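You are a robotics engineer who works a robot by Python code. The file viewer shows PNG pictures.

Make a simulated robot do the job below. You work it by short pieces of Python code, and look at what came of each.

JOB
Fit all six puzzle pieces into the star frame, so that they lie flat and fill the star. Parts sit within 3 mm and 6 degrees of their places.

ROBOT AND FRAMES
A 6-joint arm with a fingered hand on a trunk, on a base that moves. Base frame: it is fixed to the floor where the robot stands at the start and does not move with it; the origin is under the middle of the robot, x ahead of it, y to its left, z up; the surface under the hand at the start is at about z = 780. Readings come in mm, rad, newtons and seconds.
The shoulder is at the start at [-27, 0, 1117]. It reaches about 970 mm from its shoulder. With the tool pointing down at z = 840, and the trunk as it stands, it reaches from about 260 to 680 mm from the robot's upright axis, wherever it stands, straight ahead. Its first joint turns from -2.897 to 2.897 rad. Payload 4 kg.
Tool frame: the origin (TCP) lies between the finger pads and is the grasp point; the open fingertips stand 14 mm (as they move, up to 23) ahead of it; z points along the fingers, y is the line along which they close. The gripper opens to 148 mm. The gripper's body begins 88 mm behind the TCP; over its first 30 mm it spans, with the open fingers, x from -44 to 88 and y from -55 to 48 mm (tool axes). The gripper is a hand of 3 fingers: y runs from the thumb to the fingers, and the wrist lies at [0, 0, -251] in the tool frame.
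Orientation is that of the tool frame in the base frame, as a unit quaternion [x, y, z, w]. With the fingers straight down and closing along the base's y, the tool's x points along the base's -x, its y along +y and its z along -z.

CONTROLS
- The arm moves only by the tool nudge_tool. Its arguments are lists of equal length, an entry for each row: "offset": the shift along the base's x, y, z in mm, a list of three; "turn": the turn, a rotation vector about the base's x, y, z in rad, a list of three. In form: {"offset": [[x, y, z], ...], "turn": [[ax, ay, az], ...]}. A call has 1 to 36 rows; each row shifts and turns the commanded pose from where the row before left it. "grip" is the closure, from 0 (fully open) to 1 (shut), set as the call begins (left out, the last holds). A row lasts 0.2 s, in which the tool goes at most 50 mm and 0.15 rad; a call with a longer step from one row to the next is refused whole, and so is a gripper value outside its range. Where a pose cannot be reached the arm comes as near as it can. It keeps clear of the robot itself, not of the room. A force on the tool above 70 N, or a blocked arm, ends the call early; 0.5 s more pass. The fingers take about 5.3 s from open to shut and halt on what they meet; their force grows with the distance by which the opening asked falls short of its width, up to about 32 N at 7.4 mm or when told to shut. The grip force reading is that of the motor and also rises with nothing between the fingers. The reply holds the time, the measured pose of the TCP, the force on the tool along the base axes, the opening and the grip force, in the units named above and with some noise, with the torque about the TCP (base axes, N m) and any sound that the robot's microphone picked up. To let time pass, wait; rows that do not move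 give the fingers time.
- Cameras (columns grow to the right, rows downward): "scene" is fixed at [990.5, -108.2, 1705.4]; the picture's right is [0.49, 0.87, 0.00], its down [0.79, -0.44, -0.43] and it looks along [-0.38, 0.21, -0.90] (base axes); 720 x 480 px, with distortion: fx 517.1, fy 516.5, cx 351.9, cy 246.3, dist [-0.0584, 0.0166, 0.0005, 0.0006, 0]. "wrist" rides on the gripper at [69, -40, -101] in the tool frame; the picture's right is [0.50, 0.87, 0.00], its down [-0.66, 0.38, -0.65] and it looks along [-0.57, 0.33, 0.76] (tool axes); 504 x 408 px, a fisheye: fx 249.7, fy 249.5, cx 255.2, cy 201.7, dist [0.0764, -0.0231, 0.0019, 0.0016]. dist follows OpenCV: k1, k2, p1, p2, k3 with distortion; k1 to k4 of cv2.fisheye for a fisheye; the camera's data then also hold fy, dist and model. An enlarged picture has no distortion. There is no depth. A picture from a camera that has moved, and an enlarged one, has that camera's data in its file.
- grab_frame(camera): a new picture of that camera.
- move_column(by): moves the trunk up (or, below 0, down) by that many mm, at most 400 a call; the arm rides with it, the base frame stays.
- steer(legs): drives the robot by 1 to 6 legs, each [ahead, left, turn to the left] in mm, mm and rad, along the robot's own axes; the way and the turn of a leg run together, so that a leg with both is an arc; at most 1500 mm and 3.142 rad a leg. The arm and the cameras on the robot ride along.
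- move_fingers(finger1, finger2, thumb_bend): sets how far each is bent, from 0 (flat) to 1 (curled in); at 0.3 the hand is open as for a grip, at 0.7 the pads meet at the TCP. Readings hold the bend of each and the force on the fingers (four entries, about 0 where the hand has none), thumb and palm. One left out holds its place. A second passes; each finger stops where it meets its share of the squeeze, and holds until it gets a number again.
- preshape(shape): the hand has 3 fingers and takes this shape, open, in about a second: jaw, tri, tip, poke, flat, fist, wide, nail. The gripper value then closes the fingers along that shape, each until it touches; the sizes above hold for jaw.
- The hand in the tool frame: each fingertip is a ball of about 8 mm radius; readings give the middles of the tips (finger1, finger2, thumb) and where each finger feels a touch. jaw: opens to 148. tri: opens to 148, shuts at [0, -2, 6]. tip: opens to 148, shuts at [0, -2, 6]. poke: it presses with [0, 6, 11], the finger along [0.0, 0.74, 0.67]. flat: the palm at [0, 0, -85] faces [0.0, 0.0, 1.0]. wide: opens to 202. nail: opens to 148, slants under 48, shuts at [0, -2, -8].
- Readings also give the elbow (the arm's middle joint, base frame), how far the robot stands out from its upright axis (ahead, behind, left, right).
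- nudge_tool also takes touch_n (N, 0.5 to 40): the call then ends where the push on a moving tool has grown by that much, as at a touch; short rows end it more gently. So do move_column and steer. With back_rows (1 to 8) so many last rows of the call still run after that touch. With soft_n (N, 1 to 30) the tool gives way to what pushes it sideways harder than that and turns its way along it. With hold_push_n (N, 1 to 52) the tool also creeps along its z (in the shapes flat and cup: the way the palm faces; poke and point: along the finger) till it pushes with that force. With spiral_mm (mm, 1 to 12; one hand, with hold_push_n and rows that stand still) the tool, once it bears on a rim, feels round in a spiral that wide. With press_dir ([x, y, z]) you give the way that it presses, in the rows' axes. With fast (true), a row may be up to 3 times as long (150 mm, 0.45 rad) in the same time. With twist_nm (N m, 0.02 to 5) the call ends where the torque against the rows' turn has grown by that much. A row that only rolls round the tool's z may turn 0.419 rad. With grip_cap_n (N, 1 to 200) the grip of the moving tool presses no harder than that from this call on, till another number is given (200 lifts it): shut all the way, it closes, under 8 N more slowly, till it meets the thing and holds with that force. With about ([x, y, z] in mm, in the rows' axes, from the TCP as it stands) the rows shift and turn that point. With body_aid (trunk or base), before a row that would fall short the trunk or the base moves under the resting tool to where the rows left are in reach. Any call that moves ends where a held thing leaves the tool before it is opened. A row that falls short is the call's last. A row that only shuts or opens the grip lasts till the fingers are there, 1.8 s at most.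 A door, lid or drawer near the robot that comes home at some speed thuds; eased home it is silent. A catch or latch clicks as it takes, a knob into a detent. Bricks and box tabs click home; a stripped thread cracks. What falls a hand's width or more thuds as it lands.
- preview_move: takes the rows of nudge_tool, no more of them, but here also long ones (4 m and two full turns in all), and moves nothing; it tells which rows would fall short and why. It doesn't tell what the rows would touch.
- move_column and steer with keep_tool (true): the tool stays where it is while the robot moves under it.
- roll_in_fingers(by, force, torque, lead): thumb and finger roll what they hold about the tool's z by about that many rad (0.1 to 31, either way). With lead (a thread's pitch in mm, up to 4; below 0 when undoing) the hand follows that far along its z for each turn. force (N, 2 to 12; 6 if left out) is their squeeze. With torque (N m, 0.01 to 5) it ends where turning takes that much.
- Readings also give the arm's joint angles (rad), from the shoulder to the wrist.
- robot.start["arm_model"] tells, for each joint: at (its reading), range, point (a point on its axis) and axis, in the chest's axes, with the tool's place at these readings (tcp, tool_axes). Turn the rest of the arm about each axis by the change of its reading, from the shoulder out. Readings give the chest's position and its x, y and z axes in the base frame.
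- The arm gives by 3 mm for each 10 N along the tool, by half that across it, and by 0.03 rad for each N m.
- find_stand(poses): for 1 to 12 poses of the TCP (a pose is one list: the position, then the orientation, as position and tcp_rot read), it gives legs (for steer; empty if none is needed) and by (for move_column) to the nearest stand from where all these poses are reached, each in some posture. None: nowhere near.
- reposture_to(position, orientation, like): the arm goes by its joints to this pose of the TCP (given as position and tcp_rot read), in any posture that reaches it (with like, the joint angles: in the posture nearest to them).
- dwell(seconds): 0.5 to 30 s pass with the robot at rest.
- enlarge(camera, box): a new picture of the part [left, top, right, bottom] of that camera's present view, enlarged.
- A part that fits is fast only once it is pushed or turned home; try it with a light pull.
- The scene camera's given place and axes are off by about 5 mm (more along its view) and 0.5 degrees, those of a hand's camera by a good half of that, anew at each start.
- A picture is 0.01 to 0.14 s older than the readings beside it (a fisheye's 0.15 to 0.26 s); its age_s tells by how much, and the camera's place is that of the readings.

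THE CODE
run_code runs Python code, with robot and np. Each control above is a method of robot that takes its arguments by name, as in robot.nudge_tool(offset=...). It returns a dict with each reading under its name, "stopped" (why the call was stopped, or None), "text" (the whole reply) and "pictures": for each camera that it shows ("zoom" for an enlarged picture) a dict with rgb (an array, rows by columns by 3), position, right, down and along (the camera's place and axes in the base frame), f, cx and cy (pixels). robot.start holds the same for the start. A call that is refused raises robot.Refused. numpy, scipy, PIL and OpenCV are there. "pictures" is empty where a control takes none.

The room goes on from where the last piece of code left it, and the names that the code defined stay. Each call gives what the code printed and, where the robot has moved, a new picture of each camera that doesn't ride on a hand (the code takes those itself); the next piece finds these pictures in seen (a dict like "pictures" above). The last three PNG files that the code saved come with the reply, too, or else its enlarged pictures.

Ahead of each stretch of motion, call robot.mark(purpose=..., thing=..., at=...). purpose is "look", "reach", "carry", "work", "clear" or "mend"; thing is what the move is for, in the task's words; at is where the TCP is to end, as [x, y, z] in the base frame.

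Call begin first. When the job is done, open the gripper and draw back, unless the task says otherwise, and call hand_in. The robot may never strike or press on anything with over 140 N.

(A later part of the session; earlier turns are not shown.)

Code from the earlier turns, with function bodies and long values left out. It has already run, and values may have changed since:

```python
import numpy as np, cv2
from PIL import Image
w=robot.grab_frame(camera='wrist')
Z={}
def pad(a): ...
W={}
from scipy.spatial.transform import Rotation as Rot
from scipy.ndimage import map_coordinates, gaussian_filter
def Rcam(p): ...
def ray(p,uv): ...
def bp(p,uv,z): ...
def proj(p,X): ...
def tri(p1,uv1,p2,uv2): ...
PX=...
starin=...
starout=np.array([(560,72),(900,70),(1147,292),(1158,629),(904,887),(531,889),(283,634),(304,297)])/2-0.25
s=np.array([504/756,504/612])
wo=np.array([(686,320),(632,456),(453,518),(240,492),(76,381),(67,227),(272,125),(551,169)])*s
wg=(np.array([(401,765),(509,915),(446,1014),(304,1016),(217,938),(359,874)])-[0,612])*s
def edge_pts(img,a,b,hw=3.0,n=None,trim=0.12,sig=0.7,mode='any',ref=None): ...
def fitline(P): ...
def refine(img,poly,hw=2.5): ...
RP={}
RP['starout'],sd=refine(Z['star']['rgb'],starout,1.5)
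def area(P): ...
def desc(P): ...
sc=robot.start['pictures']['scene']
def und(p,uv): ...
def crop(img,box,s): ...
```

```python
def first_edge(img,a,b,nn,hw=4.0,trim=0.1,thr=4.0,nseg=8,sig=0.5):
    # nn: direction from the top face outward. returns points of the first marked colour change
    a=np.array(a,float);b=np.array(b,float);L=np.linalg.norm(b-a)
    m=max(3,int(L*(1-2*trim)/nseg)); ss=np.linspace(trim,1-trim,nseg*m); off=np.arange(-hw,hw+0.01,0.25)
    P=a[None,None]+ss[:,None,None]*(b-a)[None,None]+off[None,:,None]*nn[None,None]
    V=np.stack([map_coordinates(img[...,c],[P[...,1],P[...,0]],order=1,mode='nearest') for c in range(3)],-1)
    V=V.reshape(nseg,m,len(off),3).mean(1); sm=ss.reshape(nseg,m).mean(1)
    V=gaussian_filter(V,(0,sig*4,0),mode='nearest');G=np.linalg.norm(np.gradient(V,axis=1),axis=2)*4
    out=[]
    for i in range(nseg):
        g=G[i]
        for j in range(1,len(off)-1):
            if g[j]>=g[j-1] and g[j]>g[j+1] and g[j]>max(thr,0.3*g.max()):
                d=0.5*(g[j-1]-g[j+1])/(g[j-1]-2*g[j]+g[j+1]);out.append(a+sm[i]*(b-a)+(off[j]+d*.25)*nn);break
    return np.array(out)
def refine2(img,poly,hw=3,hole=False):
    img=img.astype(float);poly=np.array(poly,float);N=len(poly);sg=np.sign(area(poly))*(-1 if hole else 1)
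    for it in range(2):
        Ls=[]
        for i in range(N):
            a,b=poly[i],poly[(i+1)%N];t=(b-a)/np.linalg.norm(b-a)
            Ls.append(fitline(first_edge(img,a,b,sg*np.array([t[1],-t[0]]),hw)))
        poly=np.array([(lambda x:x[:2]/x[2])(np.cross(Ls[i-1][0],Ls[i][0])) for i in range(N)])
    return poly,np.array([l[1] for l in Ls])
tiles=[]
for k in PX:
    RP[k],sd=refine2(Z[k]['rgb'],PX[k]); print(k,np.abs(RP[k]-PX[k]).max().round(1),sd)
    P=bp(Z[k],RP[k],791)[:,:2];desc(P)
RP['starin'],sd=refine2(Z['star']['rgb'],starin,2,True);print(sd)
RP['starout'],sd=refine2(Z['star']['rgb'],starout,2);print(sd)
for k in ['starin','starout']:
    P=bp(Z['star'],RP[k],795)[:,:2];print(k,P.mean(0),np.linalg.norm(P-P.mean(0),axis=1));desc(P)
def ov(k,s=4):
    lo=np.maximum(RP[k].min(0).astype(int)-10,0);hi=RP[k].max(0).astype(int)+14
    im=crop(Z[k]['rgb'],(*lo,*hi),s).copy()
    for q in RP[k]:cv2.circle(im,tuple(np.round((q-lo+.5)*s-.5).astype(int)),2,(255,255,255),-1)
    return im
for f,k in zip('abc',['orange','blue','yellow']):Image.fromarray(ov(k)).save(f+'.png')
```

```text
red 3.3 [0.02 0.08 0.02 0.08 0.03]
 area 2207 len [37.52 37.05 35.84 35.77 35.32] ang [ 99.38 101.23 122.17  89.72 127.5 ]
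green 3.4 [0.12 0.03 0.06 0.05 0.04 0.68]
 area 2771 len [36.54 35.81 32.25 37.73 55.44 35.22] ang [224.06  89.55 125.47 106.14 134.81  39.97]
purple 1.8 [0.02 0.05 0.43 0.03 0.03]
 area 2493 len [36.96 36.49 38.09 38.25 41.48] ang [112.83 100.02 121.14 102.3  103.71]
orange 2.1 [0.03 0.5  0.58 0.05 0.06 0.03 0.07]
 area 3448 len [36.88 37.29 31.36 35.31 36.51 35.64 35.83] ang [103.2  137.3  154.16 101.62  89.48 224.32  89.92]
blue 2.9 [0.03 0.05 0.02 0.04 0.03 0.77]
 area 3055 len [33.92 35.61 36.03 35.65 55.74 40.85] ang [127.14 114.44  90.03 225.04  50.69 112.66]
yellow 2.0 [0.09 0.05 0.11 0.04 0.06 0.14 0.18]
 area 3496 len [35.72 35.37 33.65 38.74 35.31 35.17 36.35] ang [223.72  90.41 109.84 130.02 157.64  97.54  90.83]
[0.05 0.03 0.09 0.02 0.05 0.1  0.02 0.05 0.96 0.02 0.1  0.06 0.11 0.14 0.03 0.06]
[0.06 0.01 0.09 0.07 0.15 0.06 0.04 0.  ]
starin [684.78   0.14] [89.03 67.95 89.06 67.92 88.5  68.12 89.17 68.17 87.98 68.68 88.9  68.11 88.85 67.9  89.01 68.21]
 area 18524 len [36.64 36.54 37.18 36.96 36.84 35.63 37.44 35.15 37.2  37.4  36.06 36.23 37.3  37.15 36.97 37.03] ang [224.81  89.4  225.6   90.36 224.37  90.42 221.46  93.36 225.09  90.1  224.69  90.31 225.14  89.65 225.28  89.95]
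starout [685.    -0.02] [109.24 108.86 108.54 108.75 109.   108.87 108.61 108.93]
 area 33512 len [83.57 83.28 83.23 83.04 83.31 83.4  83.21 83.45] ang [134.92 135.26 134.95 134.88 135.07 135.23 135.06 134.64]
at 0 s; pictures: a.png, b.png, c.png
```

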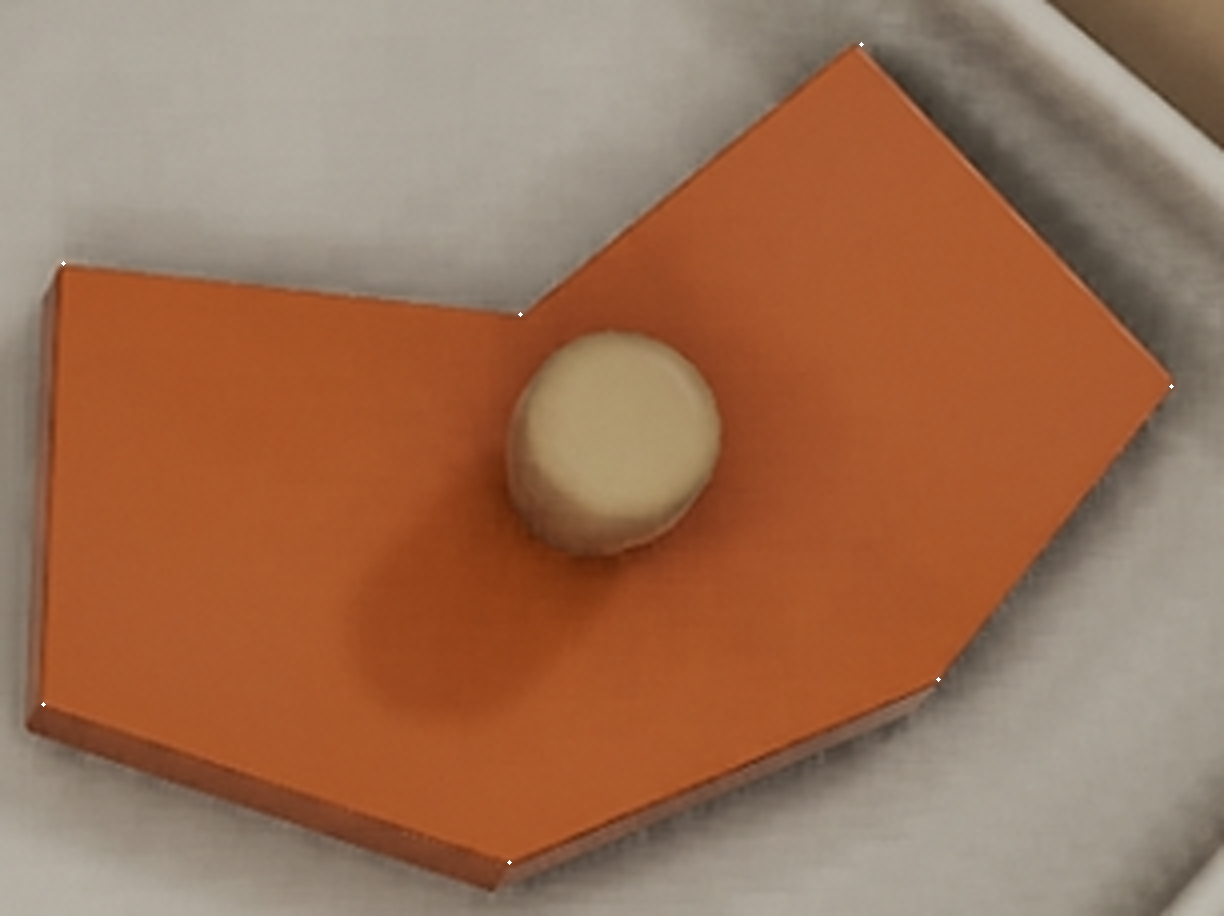

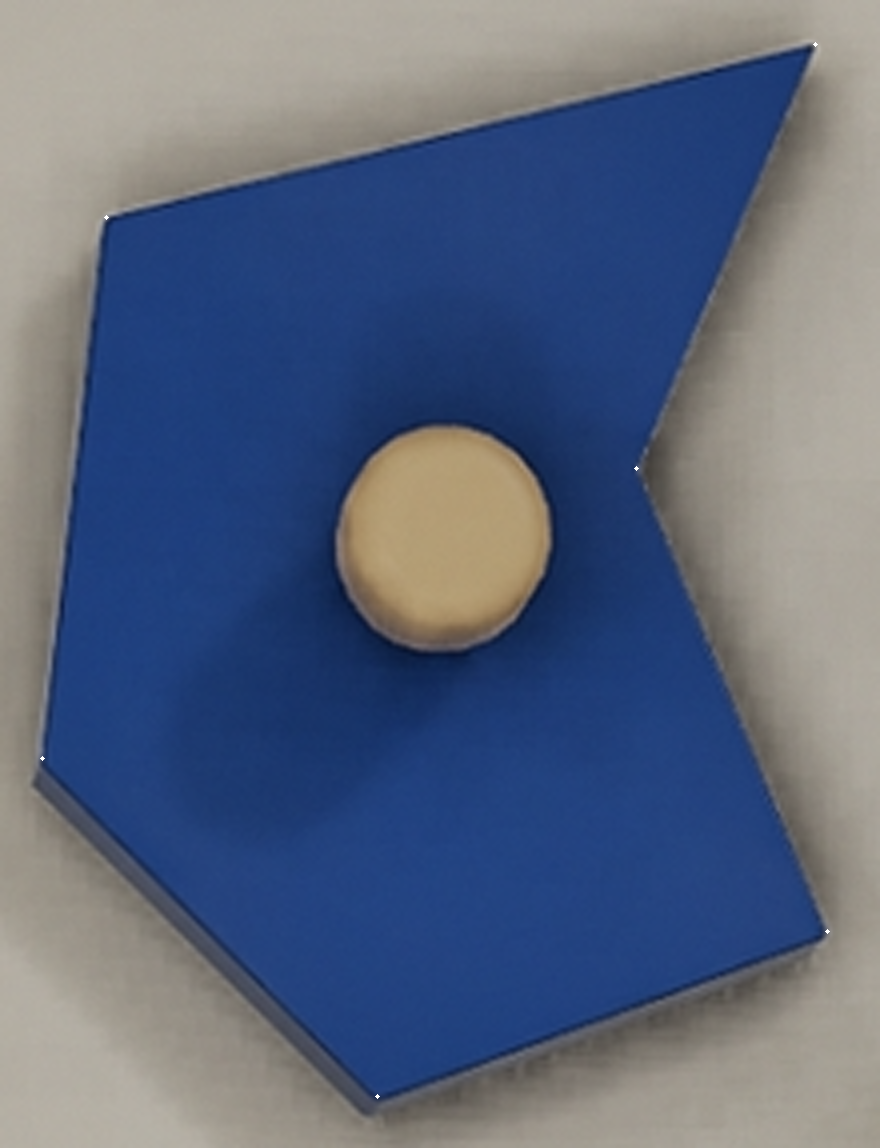

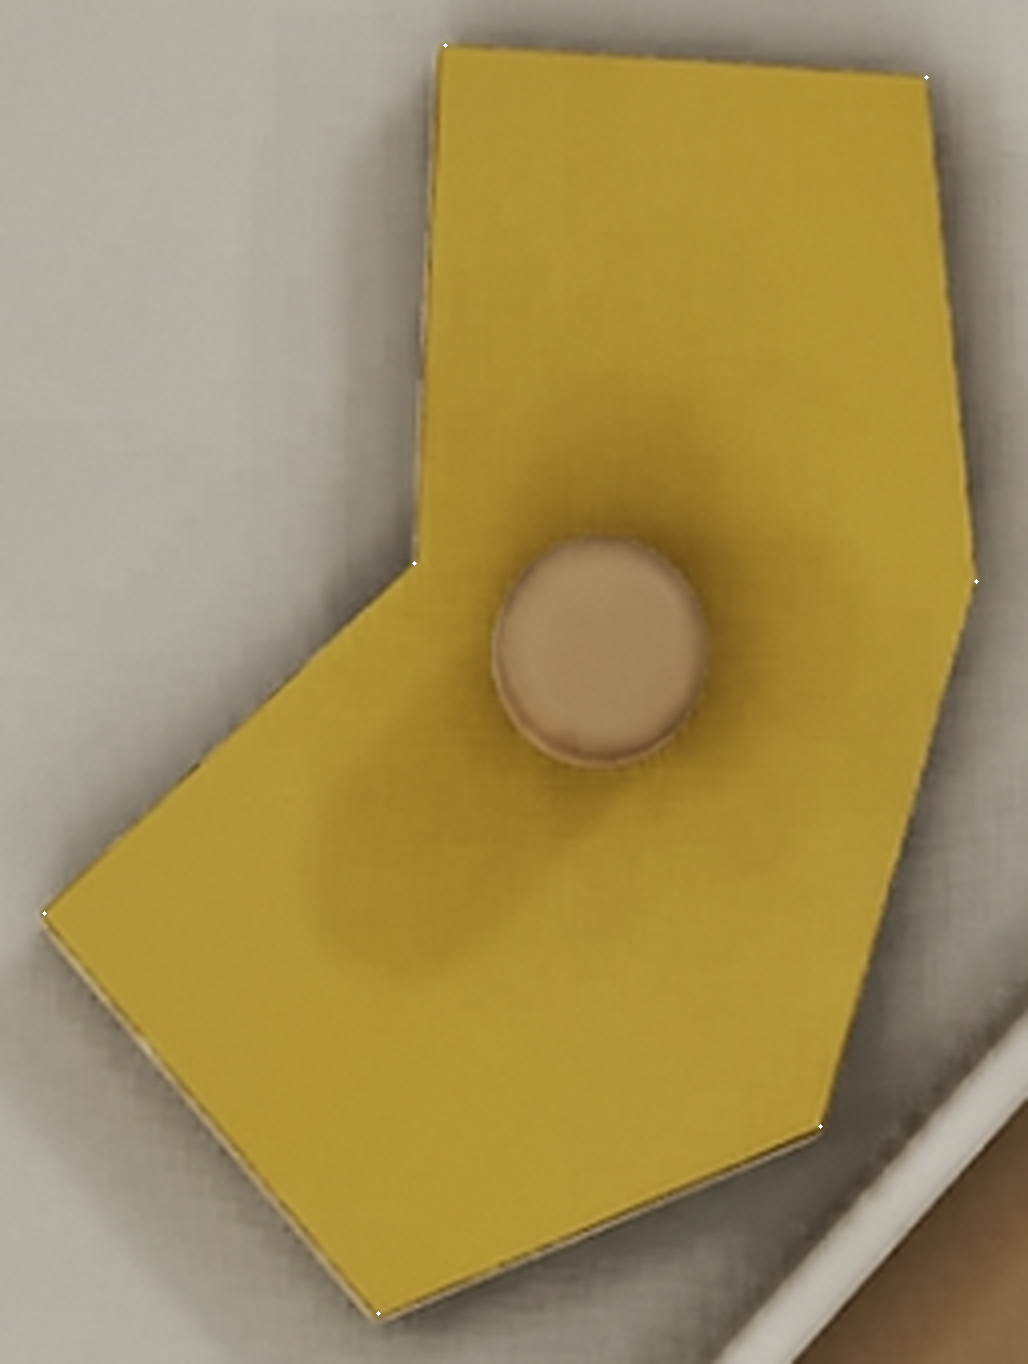

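```python
import itertools
def R2(a): return np.array([[np.cos(a),-np.sin(a)],[np.sin(a),np.cos(a)]])
def centroid(P):
    Q=np.roll(P,-1,0);c=P[:,0]*Q[:,1]-Q[:,0]*P[:,1];return ((P+Q)*c[:,None]).sum(0)/(3*c.sum())
def rigid(A,B):
    a=A.mean(0);b=B.mean(0);H=(A-a).T@(B-b);th=np.arctan2(H[0,1]-H[1,0],H[0,0]+H[1,1]);return th,b-R2(th)@a
PW={}
for k in PX:
    P=bp(Z[k],RP[k],791)[:,:2]
    if area(P)<0:P=P[::-1]
    PW[k]=P
def starpoly(R,th=0,c=(0,0),r=None):
    a=th+np.arange(16)*np.pi/8;rr=np.where(np.arange(16)%2==0,R,r or R*np.cos(np.pi/4)/np.cos(np.pi/8))
    return np.c_[rr*np.cos(a),rr*np.sin(a)]+c
# boundary vertices (ccw) and whether the first is a tip(0)/notch(1)
B={'red':([2,3,4],1),'green':([5,0,1,2],0),'blue':([1,2,3,4],1),'orange':([3,4,5,6,0],1),'yellow':([5,6,0,1,2],1)}
S=starpoly(87.5);res=[]
for perm in itertools.permutations(['green','blue','orange','yellow']):
    i=1;pl={};ok=True
    order=('red',)+perm
    for k in order:
        idx,par=B[k]
        if i%2!=par: ok=False;break
        th,t=rigid(PW[k][idx],S[(i+np.arange(len(idx)))%16]);pl[k]=PW[k]@R2(th).T+t;i+=len(idx)-1
    if not ok:continue
    e=[];inner=[]
    for a,b in zip(order,order[1:]+order[:1]):
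        pa=pl[a][(B[a][0][-1]+1)%len(pl[a])];pb=pl[b][B[b][0][0]-1];e.append(np.linalg.norm(pa-pb));inner.append((pa+pb)/2)
    inner=np.array(inner);best=[]
    for s_ in range(5):
        A=np.roll(PW['purple'],s_,0);th,t=rigid(A,inner);best.append((np.linalg.norm(A@R2(th).T+t-inner,axis=1).mean(),th,t))
    best.sort(key=lambda x:x[0]);pl['purple']=PW['purple']@R2(best[0][1]).T+best[0][2]
    print(order,np.array(e),[round(b[0],2) for b in best]);res.append((sum(e),order,pl))
res.sort(key=lambda x:x[0]);_,order,PL=res[0]
COL={'red':(200,30,30),'green':(30,150,60),'purple':(110,50,170),'orange':(240,120,40),'blue':(30,80,200),'yellow':(220,190,40)}
def drawsol(PL,R=88.9):
    im=np.full((1000,1000,3),255,np.uint8);T=lambda P:np.round((np.c_[P[:,0],-P[:,1]]*5+500)*16).astype(np.int32)
    cv2.polylines(im,[T(starpoly(R))],True,(0,0,0),1,cv2.LINE_AA,4)
    for k,P in PL.items():
        cv2.fillPoly(im,[T(P)],COL[k],cv2.LINE_AA,4);cv2.circle(im,tuple(T(centroid(P)[None])[0]),40*16,(220,190,140),-1,cv2.LINE_AA,4)
    return im
Image.fromarray(drawsol(PL)).save('a.png')
KPX={'red':(355,221),'green':(368,215),'purple':(363,219),'orange':(365,232),'blue':(359.5,229.5),'yellow':(367,237.5)}
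for k in PX: print(k,centroid(PW[k]),bp(Z[k],KPX[k],813)[0])
```

```text
('red', 'blue', 'green', 'orange', 'yellow') [ 9.15  0.46  1.46 16.52  4.69] [np.float64(2.9), np.float64(3.3), np.float64(3.77), np.float64(4.31), np.float64(4.73)]
('red', 'blue', 'green', 'yellow', 'orange') [9.15 0.46 4.25 9.88 0.74] [np.float64(2.65), np.float64(3.31), np.float64(3.37), np.float64(3.85), np.float64(4.28)]
('red', 'orange', 'blue', 'green', 'yellow') [3.44 6.62 0.46 4.25 4.69] [np.float64(1.27), np.float64(2.33), np.float64(3.41), np.float64(3.54), np.float64(3.89)]
('red', 'orange', 'yellow', 'blue', 'green') [ 3.44 16.52  1.68  0.46 12.88] [np.float64(3.61), np.float64(3.68), np.float64(4.07), np.float64(4.8), np.float64(5.33)]
('red', 'yellow', 'blue', 'green', 'orange') [1.14 1.68 0.46 1.46 0.74] [np.float64(0.91), np.float64(2.81), np.float64(3.04), np.float64(3.9), np.float64(3.96)]
('red', 'yellow', 'orange', 'blue', 'green') [ 1.14  9.88  6.62  0.46 12.88] [np.float64(3.27), np.float64(3.67), np.float64(4.02), np.float64(4.81), np.float64(4.85)]
red [ 690.39 -174.03] [ 693.53 -173.16  813.  ]
green [608.89 147.5 ] [612.1  145.46 813.  ]
purple [744.47 186.28] [747.45 183.35 813.  ]
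orange [833.36 214.56] [835.32 211.58 813.  ]
blue [866.05  84.13] [867.64  82.39 813.  ]
yellow [916.01 -13.79] [916.92 -14.78 813.  ]
at 0 s; pictures: a.png
```

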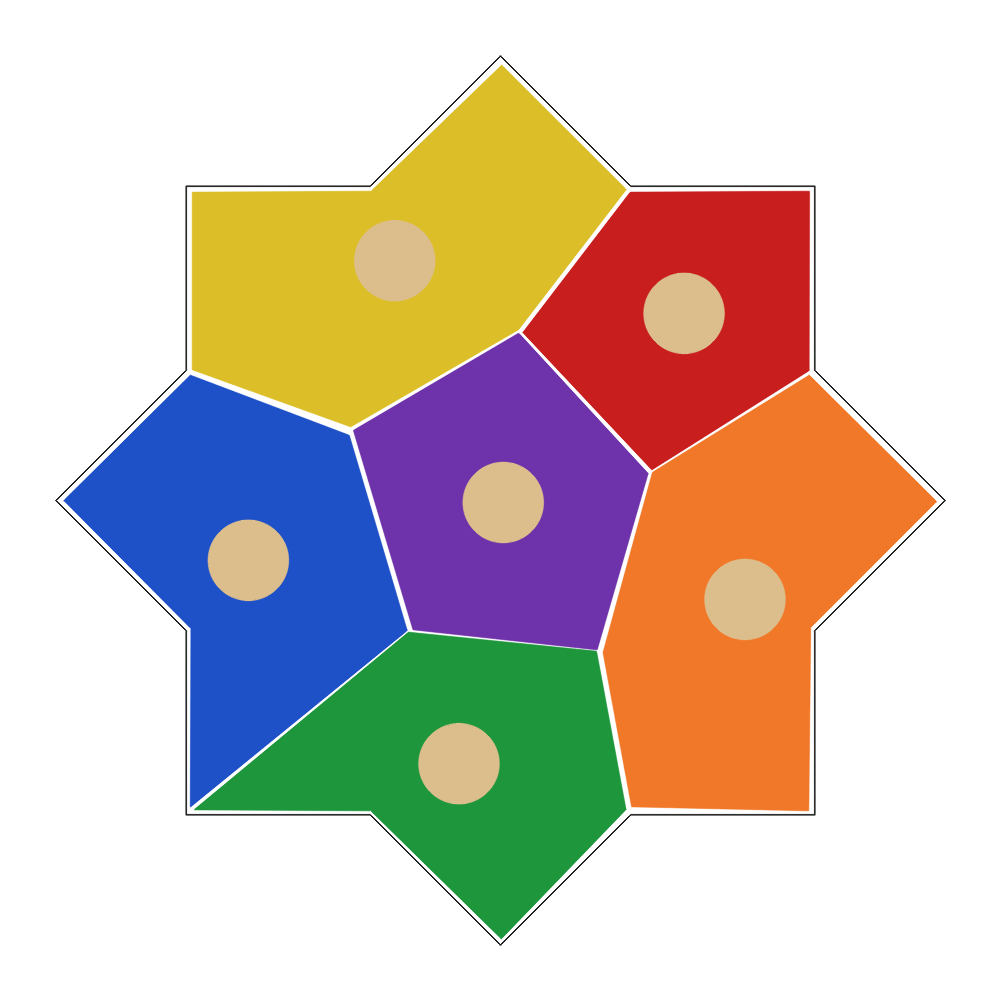

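```python
def quat(yaw): return (Rot.from_rotvec([0,0,yaw])*Rot.from_quat([0,1,0,0])).as_quat()
KN={k:centroid(PW[k]) for k in PW}
poses=[[*map(float,KN[k]),z,*map(float,quat(0.0))] for k in KN for z in (805.,880.)]
r=robot.find_stand(poses=poses);print(r['text'])
r=robot.enlarge(camera='wrist',box=[40,0,400,200]);Image.fromarray(cv2.resize(r['pictures']['zoom']['rgb'],None,fx=2,fy=2)).save('a.png')
wp=w['pictures']['wrist']
Image.fromarray(cv2.resize(wp['rgb'],None,fx=2.8,fy=2.8,interpolation=cv2.INTER_CUBIC)).save('b.png')
```

```text
legs: None
by: None
at 0 s; pictures: scene, a.png, b.png
```

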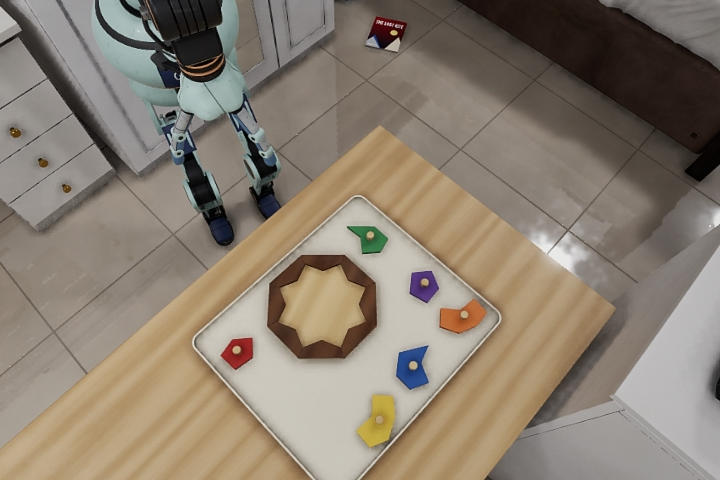

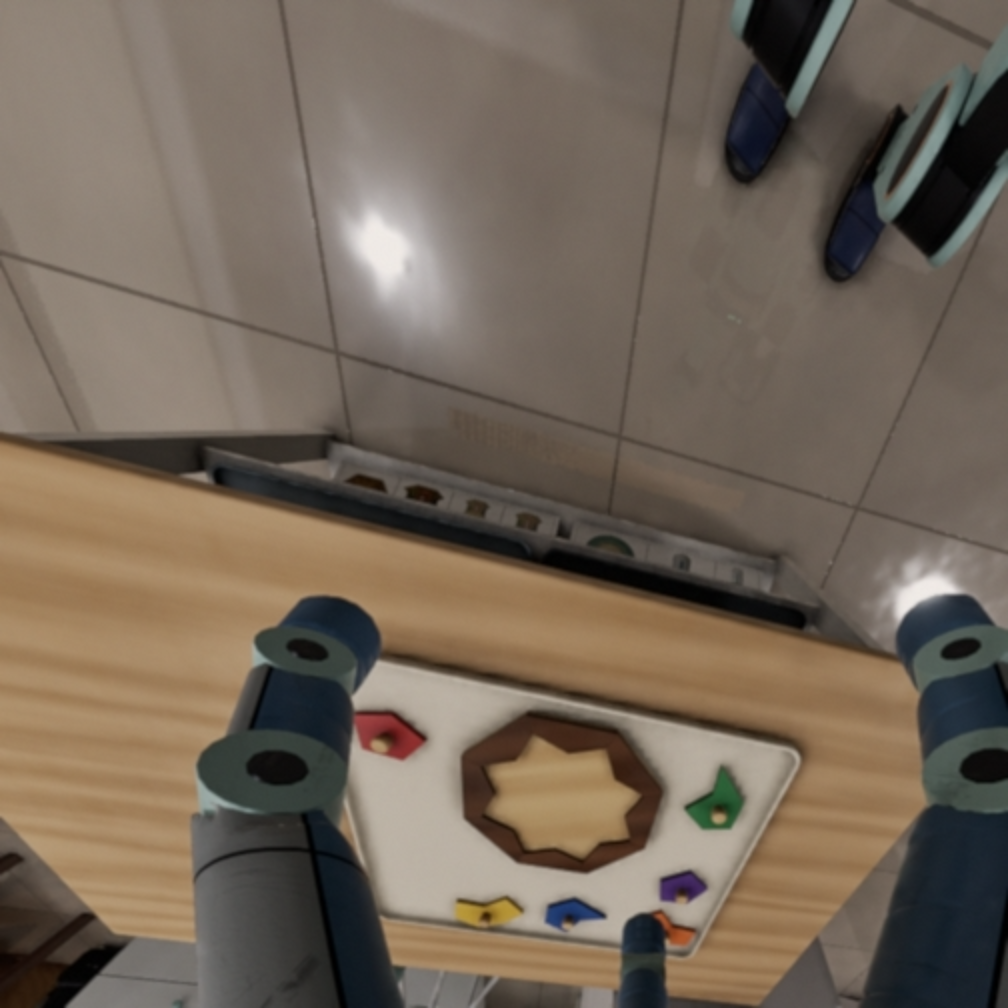

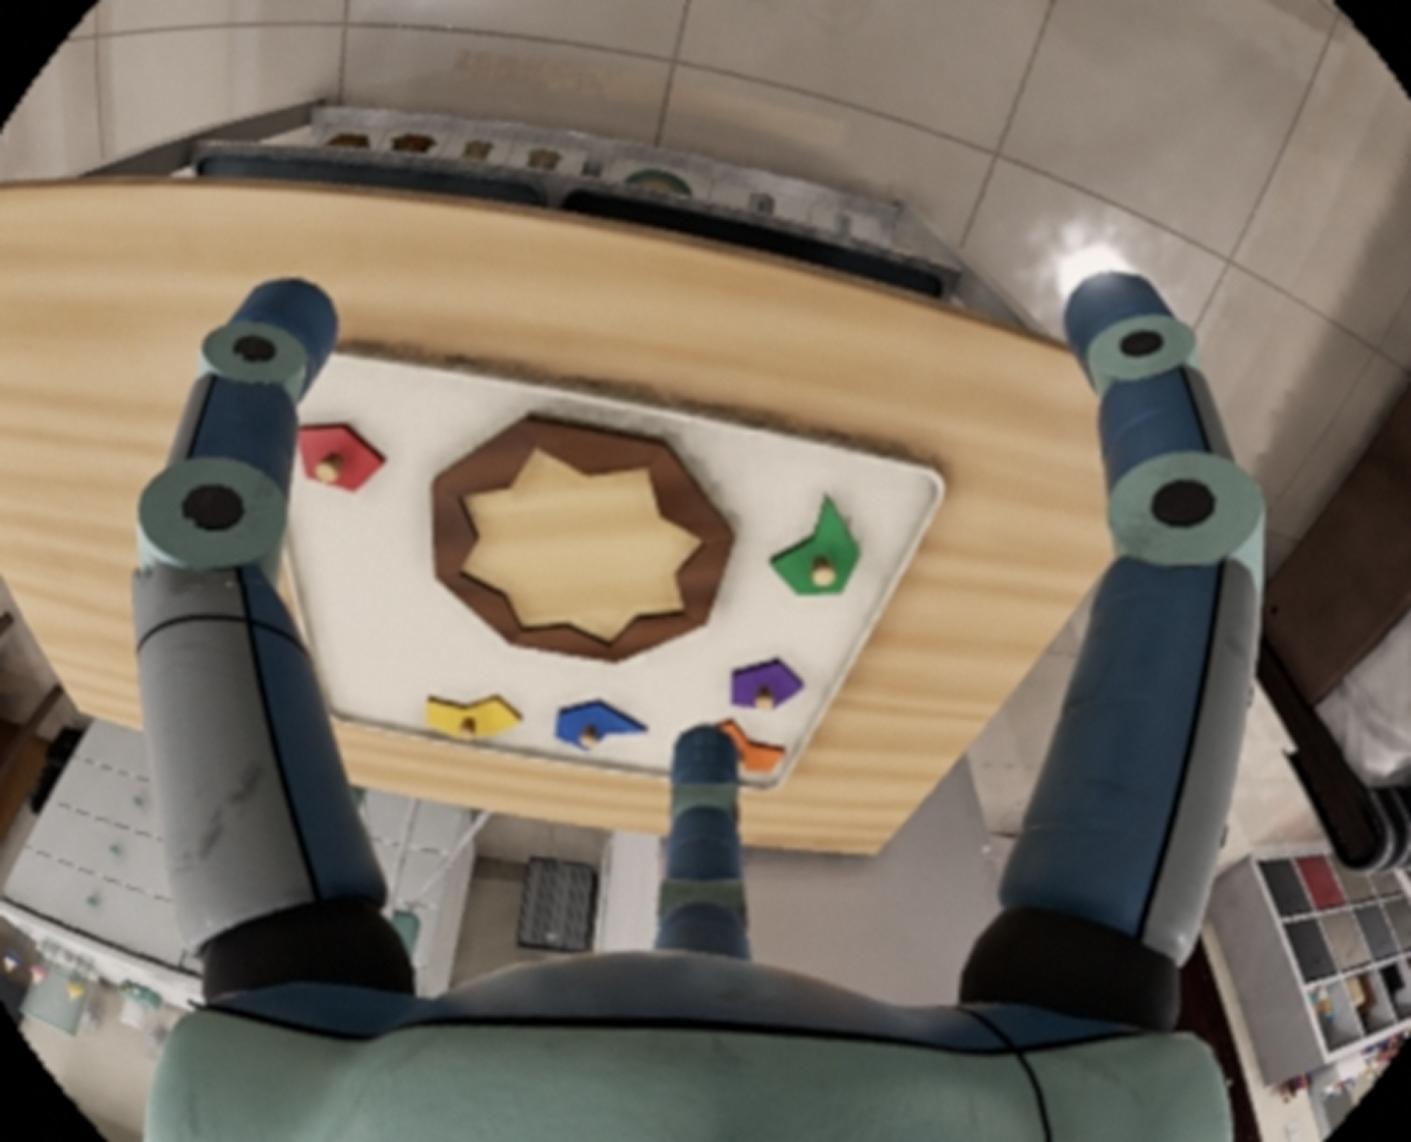

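```python
KN['star']=np.array([685.,0])
def fs(ks,yaw=0.,zs=(805.,)):
    r=robot.find_stand(poses=[[*map(float,KN[k]),z,*map(float,quat(yaw))] for k in ks for z in zs]);print(ks,zs,r['text'].replace('\n',' '))
for k in KN: fs([k])
fs(list(KN)); fs(['yellow','blue','orange','purple','star'],zs=(805.,850.))
print('feet',bp(sc,und(sc,[(225,245),(275,218),(212,212),(262,190)]),20))
for x in (600,650,680,700,720,760):
    r=robot.preview_move(offset=[[x-462.6,32,805-1048.8]],turn=[[0,0,0]]);print(x,r['text'])
```

```text
['red'] (805.0,) legs: [[150.0, -75.0, 0.0]] by: 0.0
['green'] (805.0,) legs: [[75.0, 0.0, 0.0]] by: 0.0
['purple'] (805.0,) legs: [[225.0, 0.0, 0.0]] by: 0.0
['orange'] (805.0,) legs: [[225.0, 75.0, 0.0]] by: 0.0
['blue'] (805.0,) legs: [[225.0, 75.0, 0.0]] by: 0.0
['yellow'] (805.0,) legs: [[300.0, -225.0, 0.0]] by: 0.0
['star'] (805.0,) legs: [[150.0, 0.0, 0.0]] by: 0.0
['red', 'green', 'purple', 'orange', 'blue', 'yellow', 'star'] (805.0,) legs: None by: None
['yellow', 'blue', 'orange', 'purple', 'star'] (805.0, 850.0) legs: None by: None
feet [[  53.31 -110.77   20.  ]
 [  41.72   96.64   20.  ]
 [ -98.25  -99.11   20.  ]
 [ -93.44  106.05   20.  ]]
600 every row is in reach
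fingertips at the last pose, as now bent (base frame): [[529.0, 41.0, 798.0], [671.0, 41.0, 798.0], [600.0, -82.0, 798.0]]
650 every row is in reach
fingertips at the last pose, as now bent (base frame): [[579.0, 41.0, 798.0], [721.0, 41.0, 798.0], [650.0, -82.0, 798.0]]
680 every row is in reach
fingertips at the last pose, as now bent (base frame): [[609.0, 41.0, 798.0], [751.0, 41.0, 798.0], [680.0, -82.0, 798.0]]
700 would fall short: row 1 (row 1: the arm is stretched; short by 6.0 mm and 0.0 rad; no clear posture reaches the last pose from here; it does with the base 100.0 mm ahead and 0.0 to the left; it does with the tool turned by [0.0, -0.262, 0.0] rad about the base axes; with body_aid the robot looks for a place from which the rows are in reach)
fingertips at the last pose, as now bent (base frame): [[629.0, 41.0, 798.0], [771.0, 41.0, 798.0], [700.0, -82.0, 798.0]]
720 would fall short: row 1 (row 1: the arm is stretched; short by 32.0 mm and 0.0 rad; no clear posture reaches the last pose from here; it does with the base 100.0 mm ahead and 0.0 to the left; it does with the tool turned by [0.367, -0.367, 0.0] rad about the base axes; with body_aid the robot looks for a place from which the rows are in reach)
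fingertips at the last pose, as now bent (base frame): [[649.0, 41.0, 798.0], [791.0, 41.0, 798.0], [720.0, -82.0, 798.0]]
760 would fall short: row 1 (row 1: the arm is stretched; short by 79.0 mm and 0.0 rad; no clear posture reaches the last pose from here; it does with the base 200.0 mm ahead and 0.0 to the left; it does with the tool turned by [0.0, -0.524, 0.0] rad about the base axes; with body_aid the robot looks for a place from which the rows are in reach)
fingertips at the last pose, as now bent (base frame): [[689.0, 41.0, 798.0], [831.0, 41.0, 798.0], [760.0, -82.0, 798.0]]
at 0 s; pictures: scene
```

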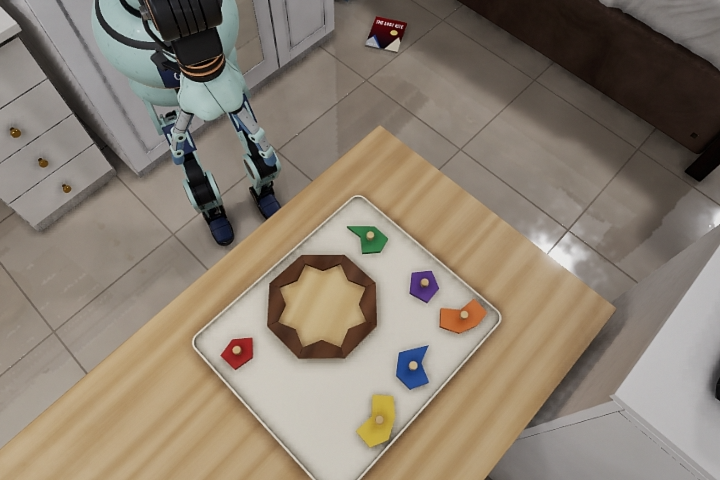

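```python
r=robot.enlarge(camera='scene',box=[40,0,400,250]);ZB=r['pictures']['zoom'];Image.fromarray(cv2.resize(ZB['rgb'],None,fx=2,fy=2,interpolation=cv2.INTER_CUBIC)).save('a.png')
r=robot.enlarge(camera='wrist',box=[300,0,460,60]);WB=r['pictures']['zoom'];Image.fromarray(cv2.resize(WB['rgb'],None,fx=2,fy=2)).save('b.png')
nU=np.array([.9595,.2816]);nV=np.array([-.2816,.9595])
for u in (850,870,890,910,930,960):
  for v in (-160,-100):
    p=u*nU+v*nV
    r=robot.find_stand(poses=[[*map(float,p),805.,*map(float,quat(0))]]);print(u,v,r['legs'],r['by'],None if not r['legs'] else (np.array(r['legs'][0][:2])@nU,np.linalg.norm(p-r['legs'][0][:2])))
```

```text
850 -160 [[225.0, 75.0, 0.0]] 0.0 (np.float64(237.00750000000002), np.float64(635.7234255248111))
850 -100 [[225.0, 75.0, 0.0]] 0.0 (np.float64(237.00750000000002), np.float64(622.5053640933546))
870 -160 [[225.0, 75.0, 0.0]] 0.0 (np.float64(237.00750000000002), np.float64(655.0281435365964))
870 -100 [[225.0, 75.0, 0.0]] 0.0 (np.float64(237.00750000000002), np.float64(642.2075391872942))
890 -160 [[600.0, 675.0, 0.0]] 0.0 (np.float64(765.7800000000001), np.float64(650.6699354795794))
890 -100 [[600.0, 675.0, 0.0]] 0.0 (np.float64(765.7800000000001), np.float64(591.88514046308))
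910 -160 [[600.0, 675.0, 0.0]] 0.0 (np.float64(765.7800000000001), np.float64(654.7808504354721))
910 -100 [[600.0, 675.0, 0.0]] 0.0 (np.float64(765.7800000000001), np.float64(596.4013888825209))
930 -160 [[600.0, 675.0, 0.0]] 0.0 (np.float64(765.7800000000001), np.float64(659.4729033895176))
930 -100 [[600.0, 675.0, 0.0]] 0.0 (np.float64(765.7800000000001), np.float64(601.5489712974331))
960 -160 [[600.0, 675.0, 0.0]] 0.0 (np.float64(765.7800000000001), np.float64(667.573397336952))
960 -100 [[600.0, 675.0, 0.0]] 0.0 (np.float64(765.7800000000001), np.float64(610.4186230743619))
at 0 s; pictures: scene, a.png, b.png
```

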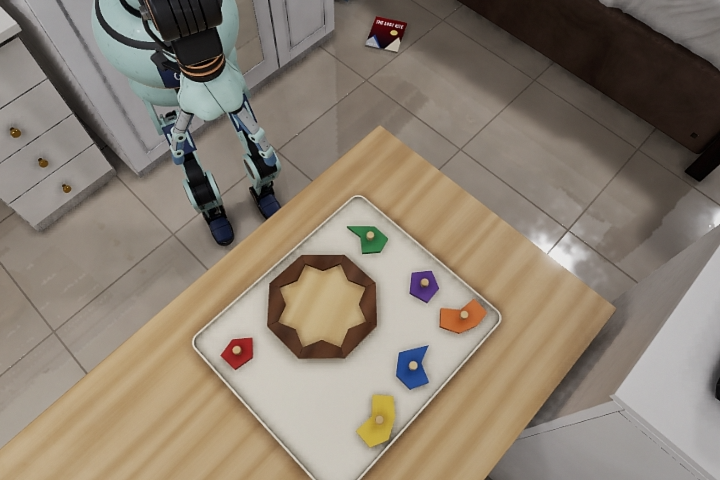

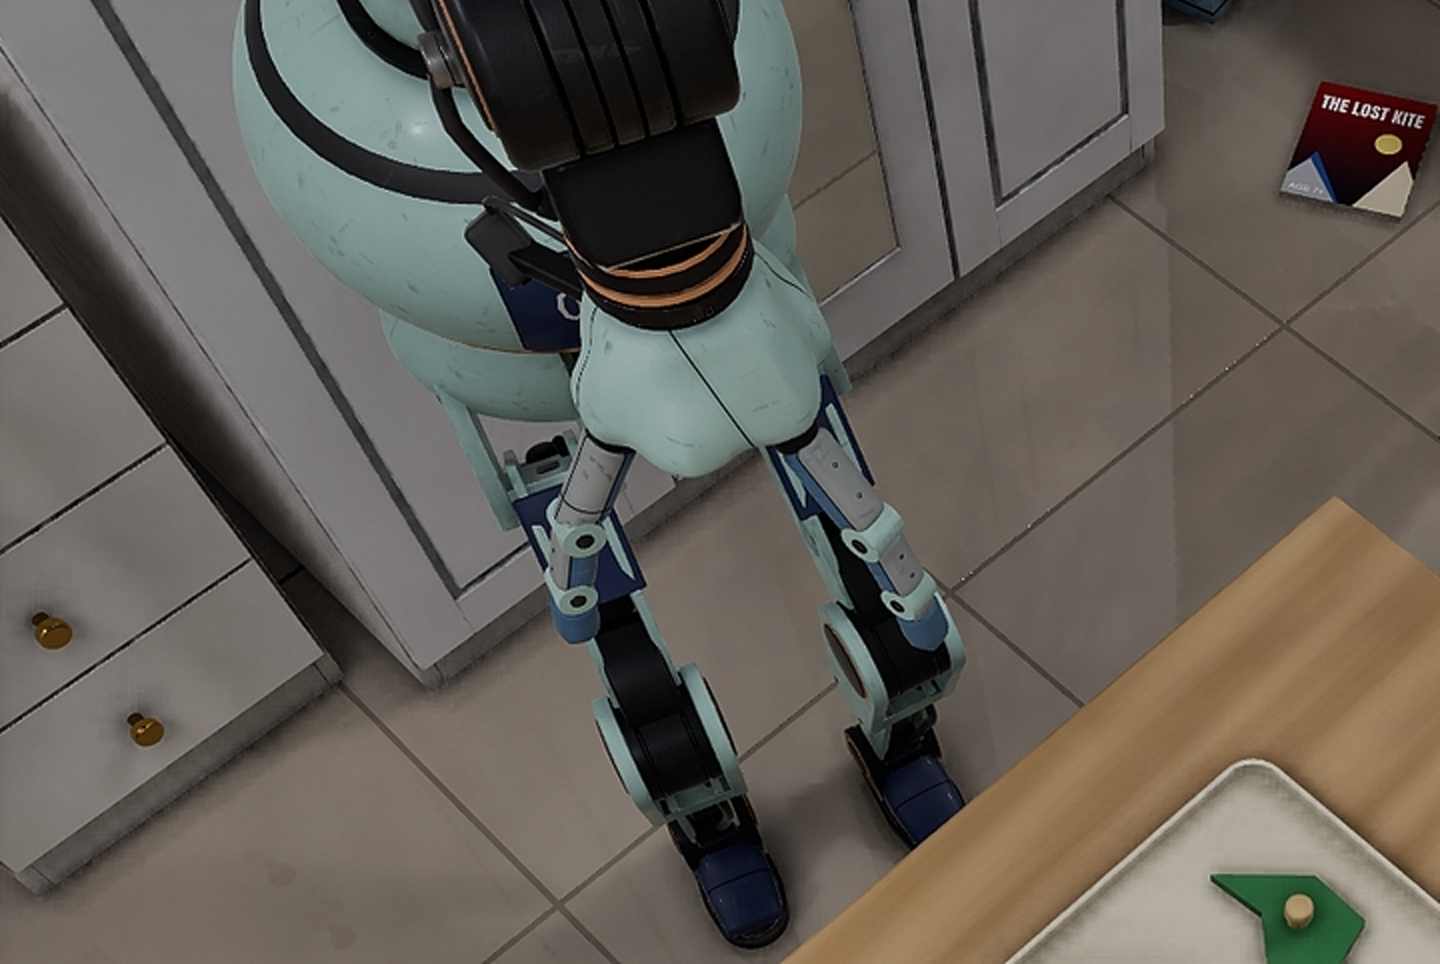

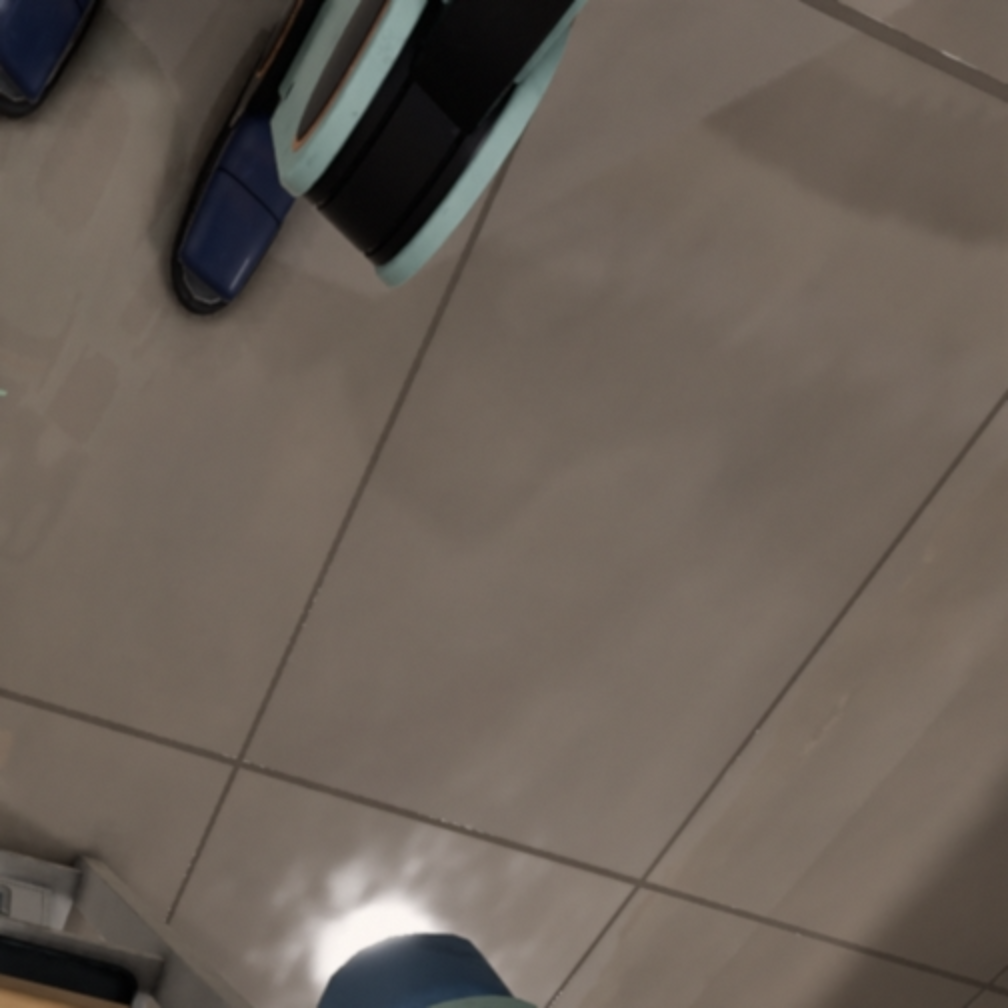

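```python
print(tri(ZB,np.array([872,718])/2,WB,np.array([295,193])/2))
print(tri(ZB,np.array([965,665])/2,WB,np.array([395,287])/2))
F=bp(wp,und(wp,np.array([(325,103),(897,205)])/2.8),0)[:,:2];print(F,F@nU,F@nV)
F=bp(wp,und(wp,np.array([(100,181),(1000,325)])/2.8),780)[:,:2];print(F,F@nU,F@nV)
# star orientation and the turn each piece needs for each of the 8 solutions
So=bp(Z['star'],RP['starout'],795)[:,:2];c0=So.mean(0);th0=np.angle(np.mean(np.exp(8j*np.arctan2(*(So-c0).T[::-1]))))/8;print(c0,np.degrees(th0))
wrap=lambda a:(a+np.pi)%(2*np.pi)-np.pi
for j in range(8):
    a=th0+j*np.pi/4;d={k:round(float(np.degrees(wrap(rigid(PW[k],PL[k])[0]+a)))) for k in PL};print(j,d,sum(abs(x) for x in d.values()))
```

```text
(array([146.58,  51.17, 435.81]), array([ 1.49, -8.62, -2.04]))
(array([137.82, 128.94, 431.85]), array([-1.45,  5.36,  1.98]))
[[ 723.46 -599.01]
 [ 449.53  297.99]] [525.48 515.24] [-778.48  159.34]
[[ 593.53 -381.75]
 [ 433.76  140.34]] [461.99 455.71] [-533.43   12.51]
[685.    -0.02] -6.364937615252275
0 {'red': -72, 'yellow': -108, 'blue': 138, 'green': -27, 'orange': 165, 'purple': -42} 552
1 {'red': -27, 'yellow': -63, 'blue': -177, 'green': 18, 'orange': -150, 'purple': 3} 438
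2 {'red': 18, 'yellow': -18, 'blue': -132, 'green': 63, 'orange': -105, 'purple': 48} 384
3 {'red': 63, 'yellow': 27, 'blue': -87, 'green': 108, 'orange': -60, 'purple': 93} 438
4 {'red': 108, 'yellow': 72, 'blue': -42, 'green': 153, 'orange': -15, 'purple': 138} 528
5 {'red': 153, 'yellow': 117, 'blue': 3, 'green': -162, 'orange': 30, 'purple': -177} 642
6 {'red': -162, 'yellow': 162, 'blue': 48, 'green': -117, 'orange': 75, 'purple': -132} 696
7 {'red': -117, 'yellow': -153, 'blue': 93, 'green': -72, 'orange': 120, 'purple': -87} 642
at 0 s; pictures: none, as the robot has not moved
```

```python
print(r.keys())
tgt=250*nU-165*nV;th=0.285
al=R2(-th/2)@tgt/np.sinc(th/2/np.pi)
end=tgt+R2(th)@np.array([462.6,-32.2])
robot.mark(purpose='reach',thing='green puzzle piece',at=[float(end[0]),float(end[1]),1049.])
last=robot.steer(legs=[[float(al[0]),float(al[1]),th]]);print(tgt,last['text'])
w=robot.grab_frame(camera='wrist');print(w.keys());wp2=w['pictures']['wrist'];print({a:b for a,b in wp2.items() if a!='rgb'})
Image.fromarray(cv2.resize(wp2['rgb'],None,fx=2,fy=2,interpolation=cv2.INTER_CUBIC)).save('a.png')
```

```text
dict_keys(['stopped', 'text', 'legs', 'by', 'pictures'])
[286.34 -87.92] time_s: 2.4
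position: [742.0, 10.8, 1048.2]
tcp_rot: [-0.14, 0.99, 0.001, 0.0]
contact_force: [0.2, 1.0, 0.0]
wrist_torque: [-0.02, 0.02, -0.03]
grip_width: 148.1
grasp_force: 0.0
shape: jaw
bend: [0.3, 0.3, 0.3]
finger forces: [0.0, 0.1, 0.1, 0.0, 0.0, 0.1]
fingertips: [[70.8, 40.6, 6.3], [-71.2, 40.8, 6.1], [-0.6, -82.2, 6.1]]
joint angles: [0.07, 0.25, 0.0, 1.738, 0.012, 1.014, -1.646]
elbow: [434.6, -49.3, 1448.8]
trunk travel left (down, up): [-267.0, 49.0]
robot x, y, heading: [286.9, -86.4, 0.284]
stands out: [546.0, 283.0, 341.0, 260.0]
chest position: [234.0, -101.2, 1120.6]
chest axes: [[0.9514, 0.274, -0.1404], [-0.2767, 0.961, 0.0002], [0.1349, 0.0386, 0.9901]]
dict_keys(['stopped', 'text', 'taken', 'pictures'])
{'position': array([ 688.8,  -44.3, 1149.3]), 'right': array([-0.72,  0.69,  0.  ]), 'down': array([0.53, 0.54, 0.65]), 'along': array([ 0.45,  0.47, -0.76]), 'f': 249.7, 'cx': 255.2, 'cy': 201.7, 'fy': 249.5, 'dist': array([ 0.08, -0.02,  0.  ,  0.  ]), 'model': 'fisheye', 'age_s': 0.21}
at 2 s; pictures: scene, a.png
```

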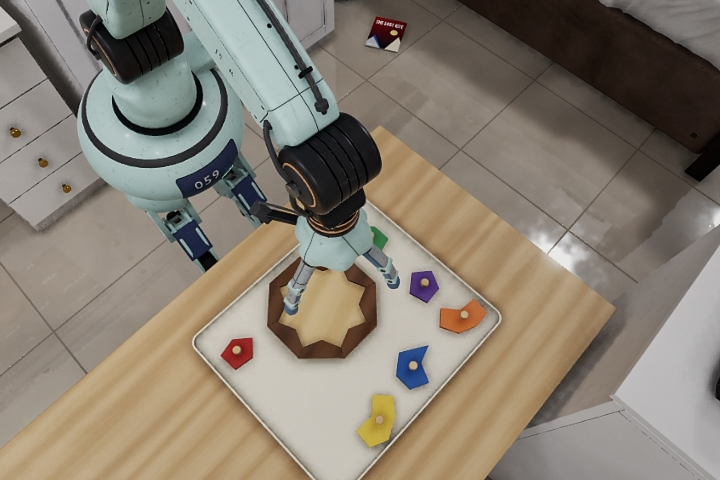

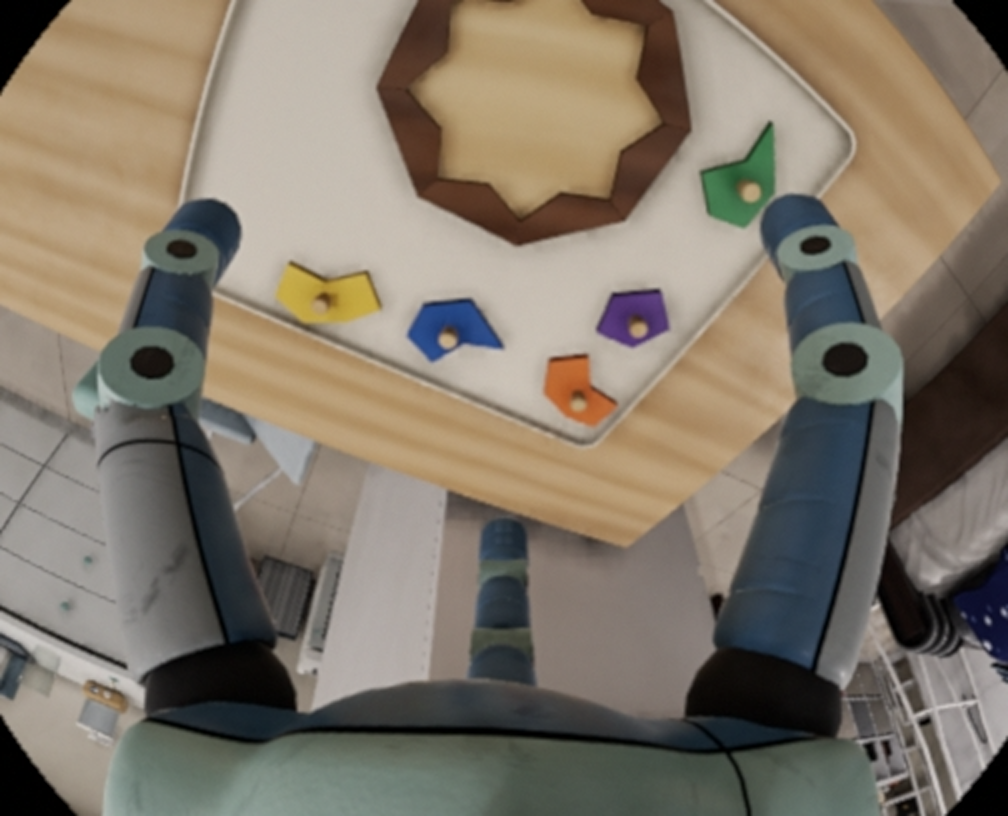

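```python
def projraw(p,X):
    c=(np.atleast_2d(X)-p['position'])@Rcam(p);K=np.array([[p['f'],0,p['cx']],[0,p['fy'],p['cy']],[0,0,1]])
    if p['model']=='radial': return cv2.projectPoints(c,np.zeros(3),np.zeros(3),K,p['dist'])[0].reshape(-1,2)
    return cv2.fisheye.projectPoints(c.reshape(-1,1,3),np.zeros(3),np.zeros(3),K,p['dist'])[0].reshape(-1,2)
def zoom_on(cam,raw,X,m=6):
    uv=projraw(raw,X);H,Wd=raw['rgb'].shape[:2];lo=uv.min(0)-m;hi=uv.max(0)+m;c=(lo+hi)/2
    h=np.maximum((hi-lo)/2,[Wd/12,H/12]);lo=np.maximum(c-h,0);hi=np.minimum(c+h,[Wd,H])
    return robot.enlarge(camera=cam,box=[int(lo[0]),int(lo[1]),int(hi[0]),int(hi[1])])['pictures']['zoom']
def X3(P,z): return np.c_[P,np.full(len(P),z)]
V2={k:zoom_on('wrist',wp2,X3(PW[k],791)) for k in ['green','purple','orange','blue','yellow']}
V2['star']=zoom_on('wrist',wp2,X3(So,795))
rd1=robot.start;rd2=last
for rd,p in ((rd1,wp),(rd2,wp2)):
    Rt=Rot.from_quat(rd['tcp_rot']).as_matrix();print(Rt.T@(p['position']-rd['position']),rd['position'],rd['tcp_rot']);print(np.round(Rt.T@Rcam(p),4).tolist())
def draw(p,polys,s=1,col=(255,255,255)):
    im=cv2.resize(p['rgb'],None,fx=s,fy=s,interpolation=cv2.INTER_CUBIC).copy()
    for X in polys: cv2.polylines(im,[np.round(((proj(p,X)+.5)*s-.5)*16).astype(np.int32)],True,col,1,cv2.LINE_AA,4)
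    return im
polys=[X3(PW[k],791) for k in PW]+[X3(So,795),X3(starpoly(88.9,th0,c0),795)]
ims=[draw(V2[k],polys) for k in V2];print([i.shape for i in ims],[V2[k]['f'] for k in V2])
def grid(ims,n=3):
    H=max(i.shape[0] for i in ims);Wd=max(i.shape[1] for i in ims);rows=-(-len(ims)//n);o=np.zeros((rows*H,n*Wd,3),np.uint8)
    for j,i in enumerate(ims):o[j//n*H:j//n*H+i.shape[0],j%n*Wd:j%n*Wd+i.shape[1]]=i
    return o
Image.fromarray(grid(ims)).save('a.png')
```

```text
[  66.4   -37.8  -101.33] [462.6, -32.2, 1048.8] [0.0, 1.0, 0.0, 0.001]
[[0.4999, -0.6568, -0.5646], [0.8661, 0.3786, 0.3264], [-0.0006, -0.6522, 0.7581]]
[  66.36  -37.99 -101.19] [742.0, 10.8, 1048.2] [-0.14, 0.99, 0.001, 0.0]
[[0.4988, -0.6568, -0.5655], [0.8667, 0.3778, 0.3257], [-0.0002, -0.6526, 0.7577]]
[(504, 504, 3), (504, 504, 3), (504, 504, 3), (504, 504, 3), (504, 504, 3), (504, 504, 3)] [978.1, 1341.2, 1442.2, 1442.2, 1261.2, 568.8]
at 2 s; pictures: a.png
```

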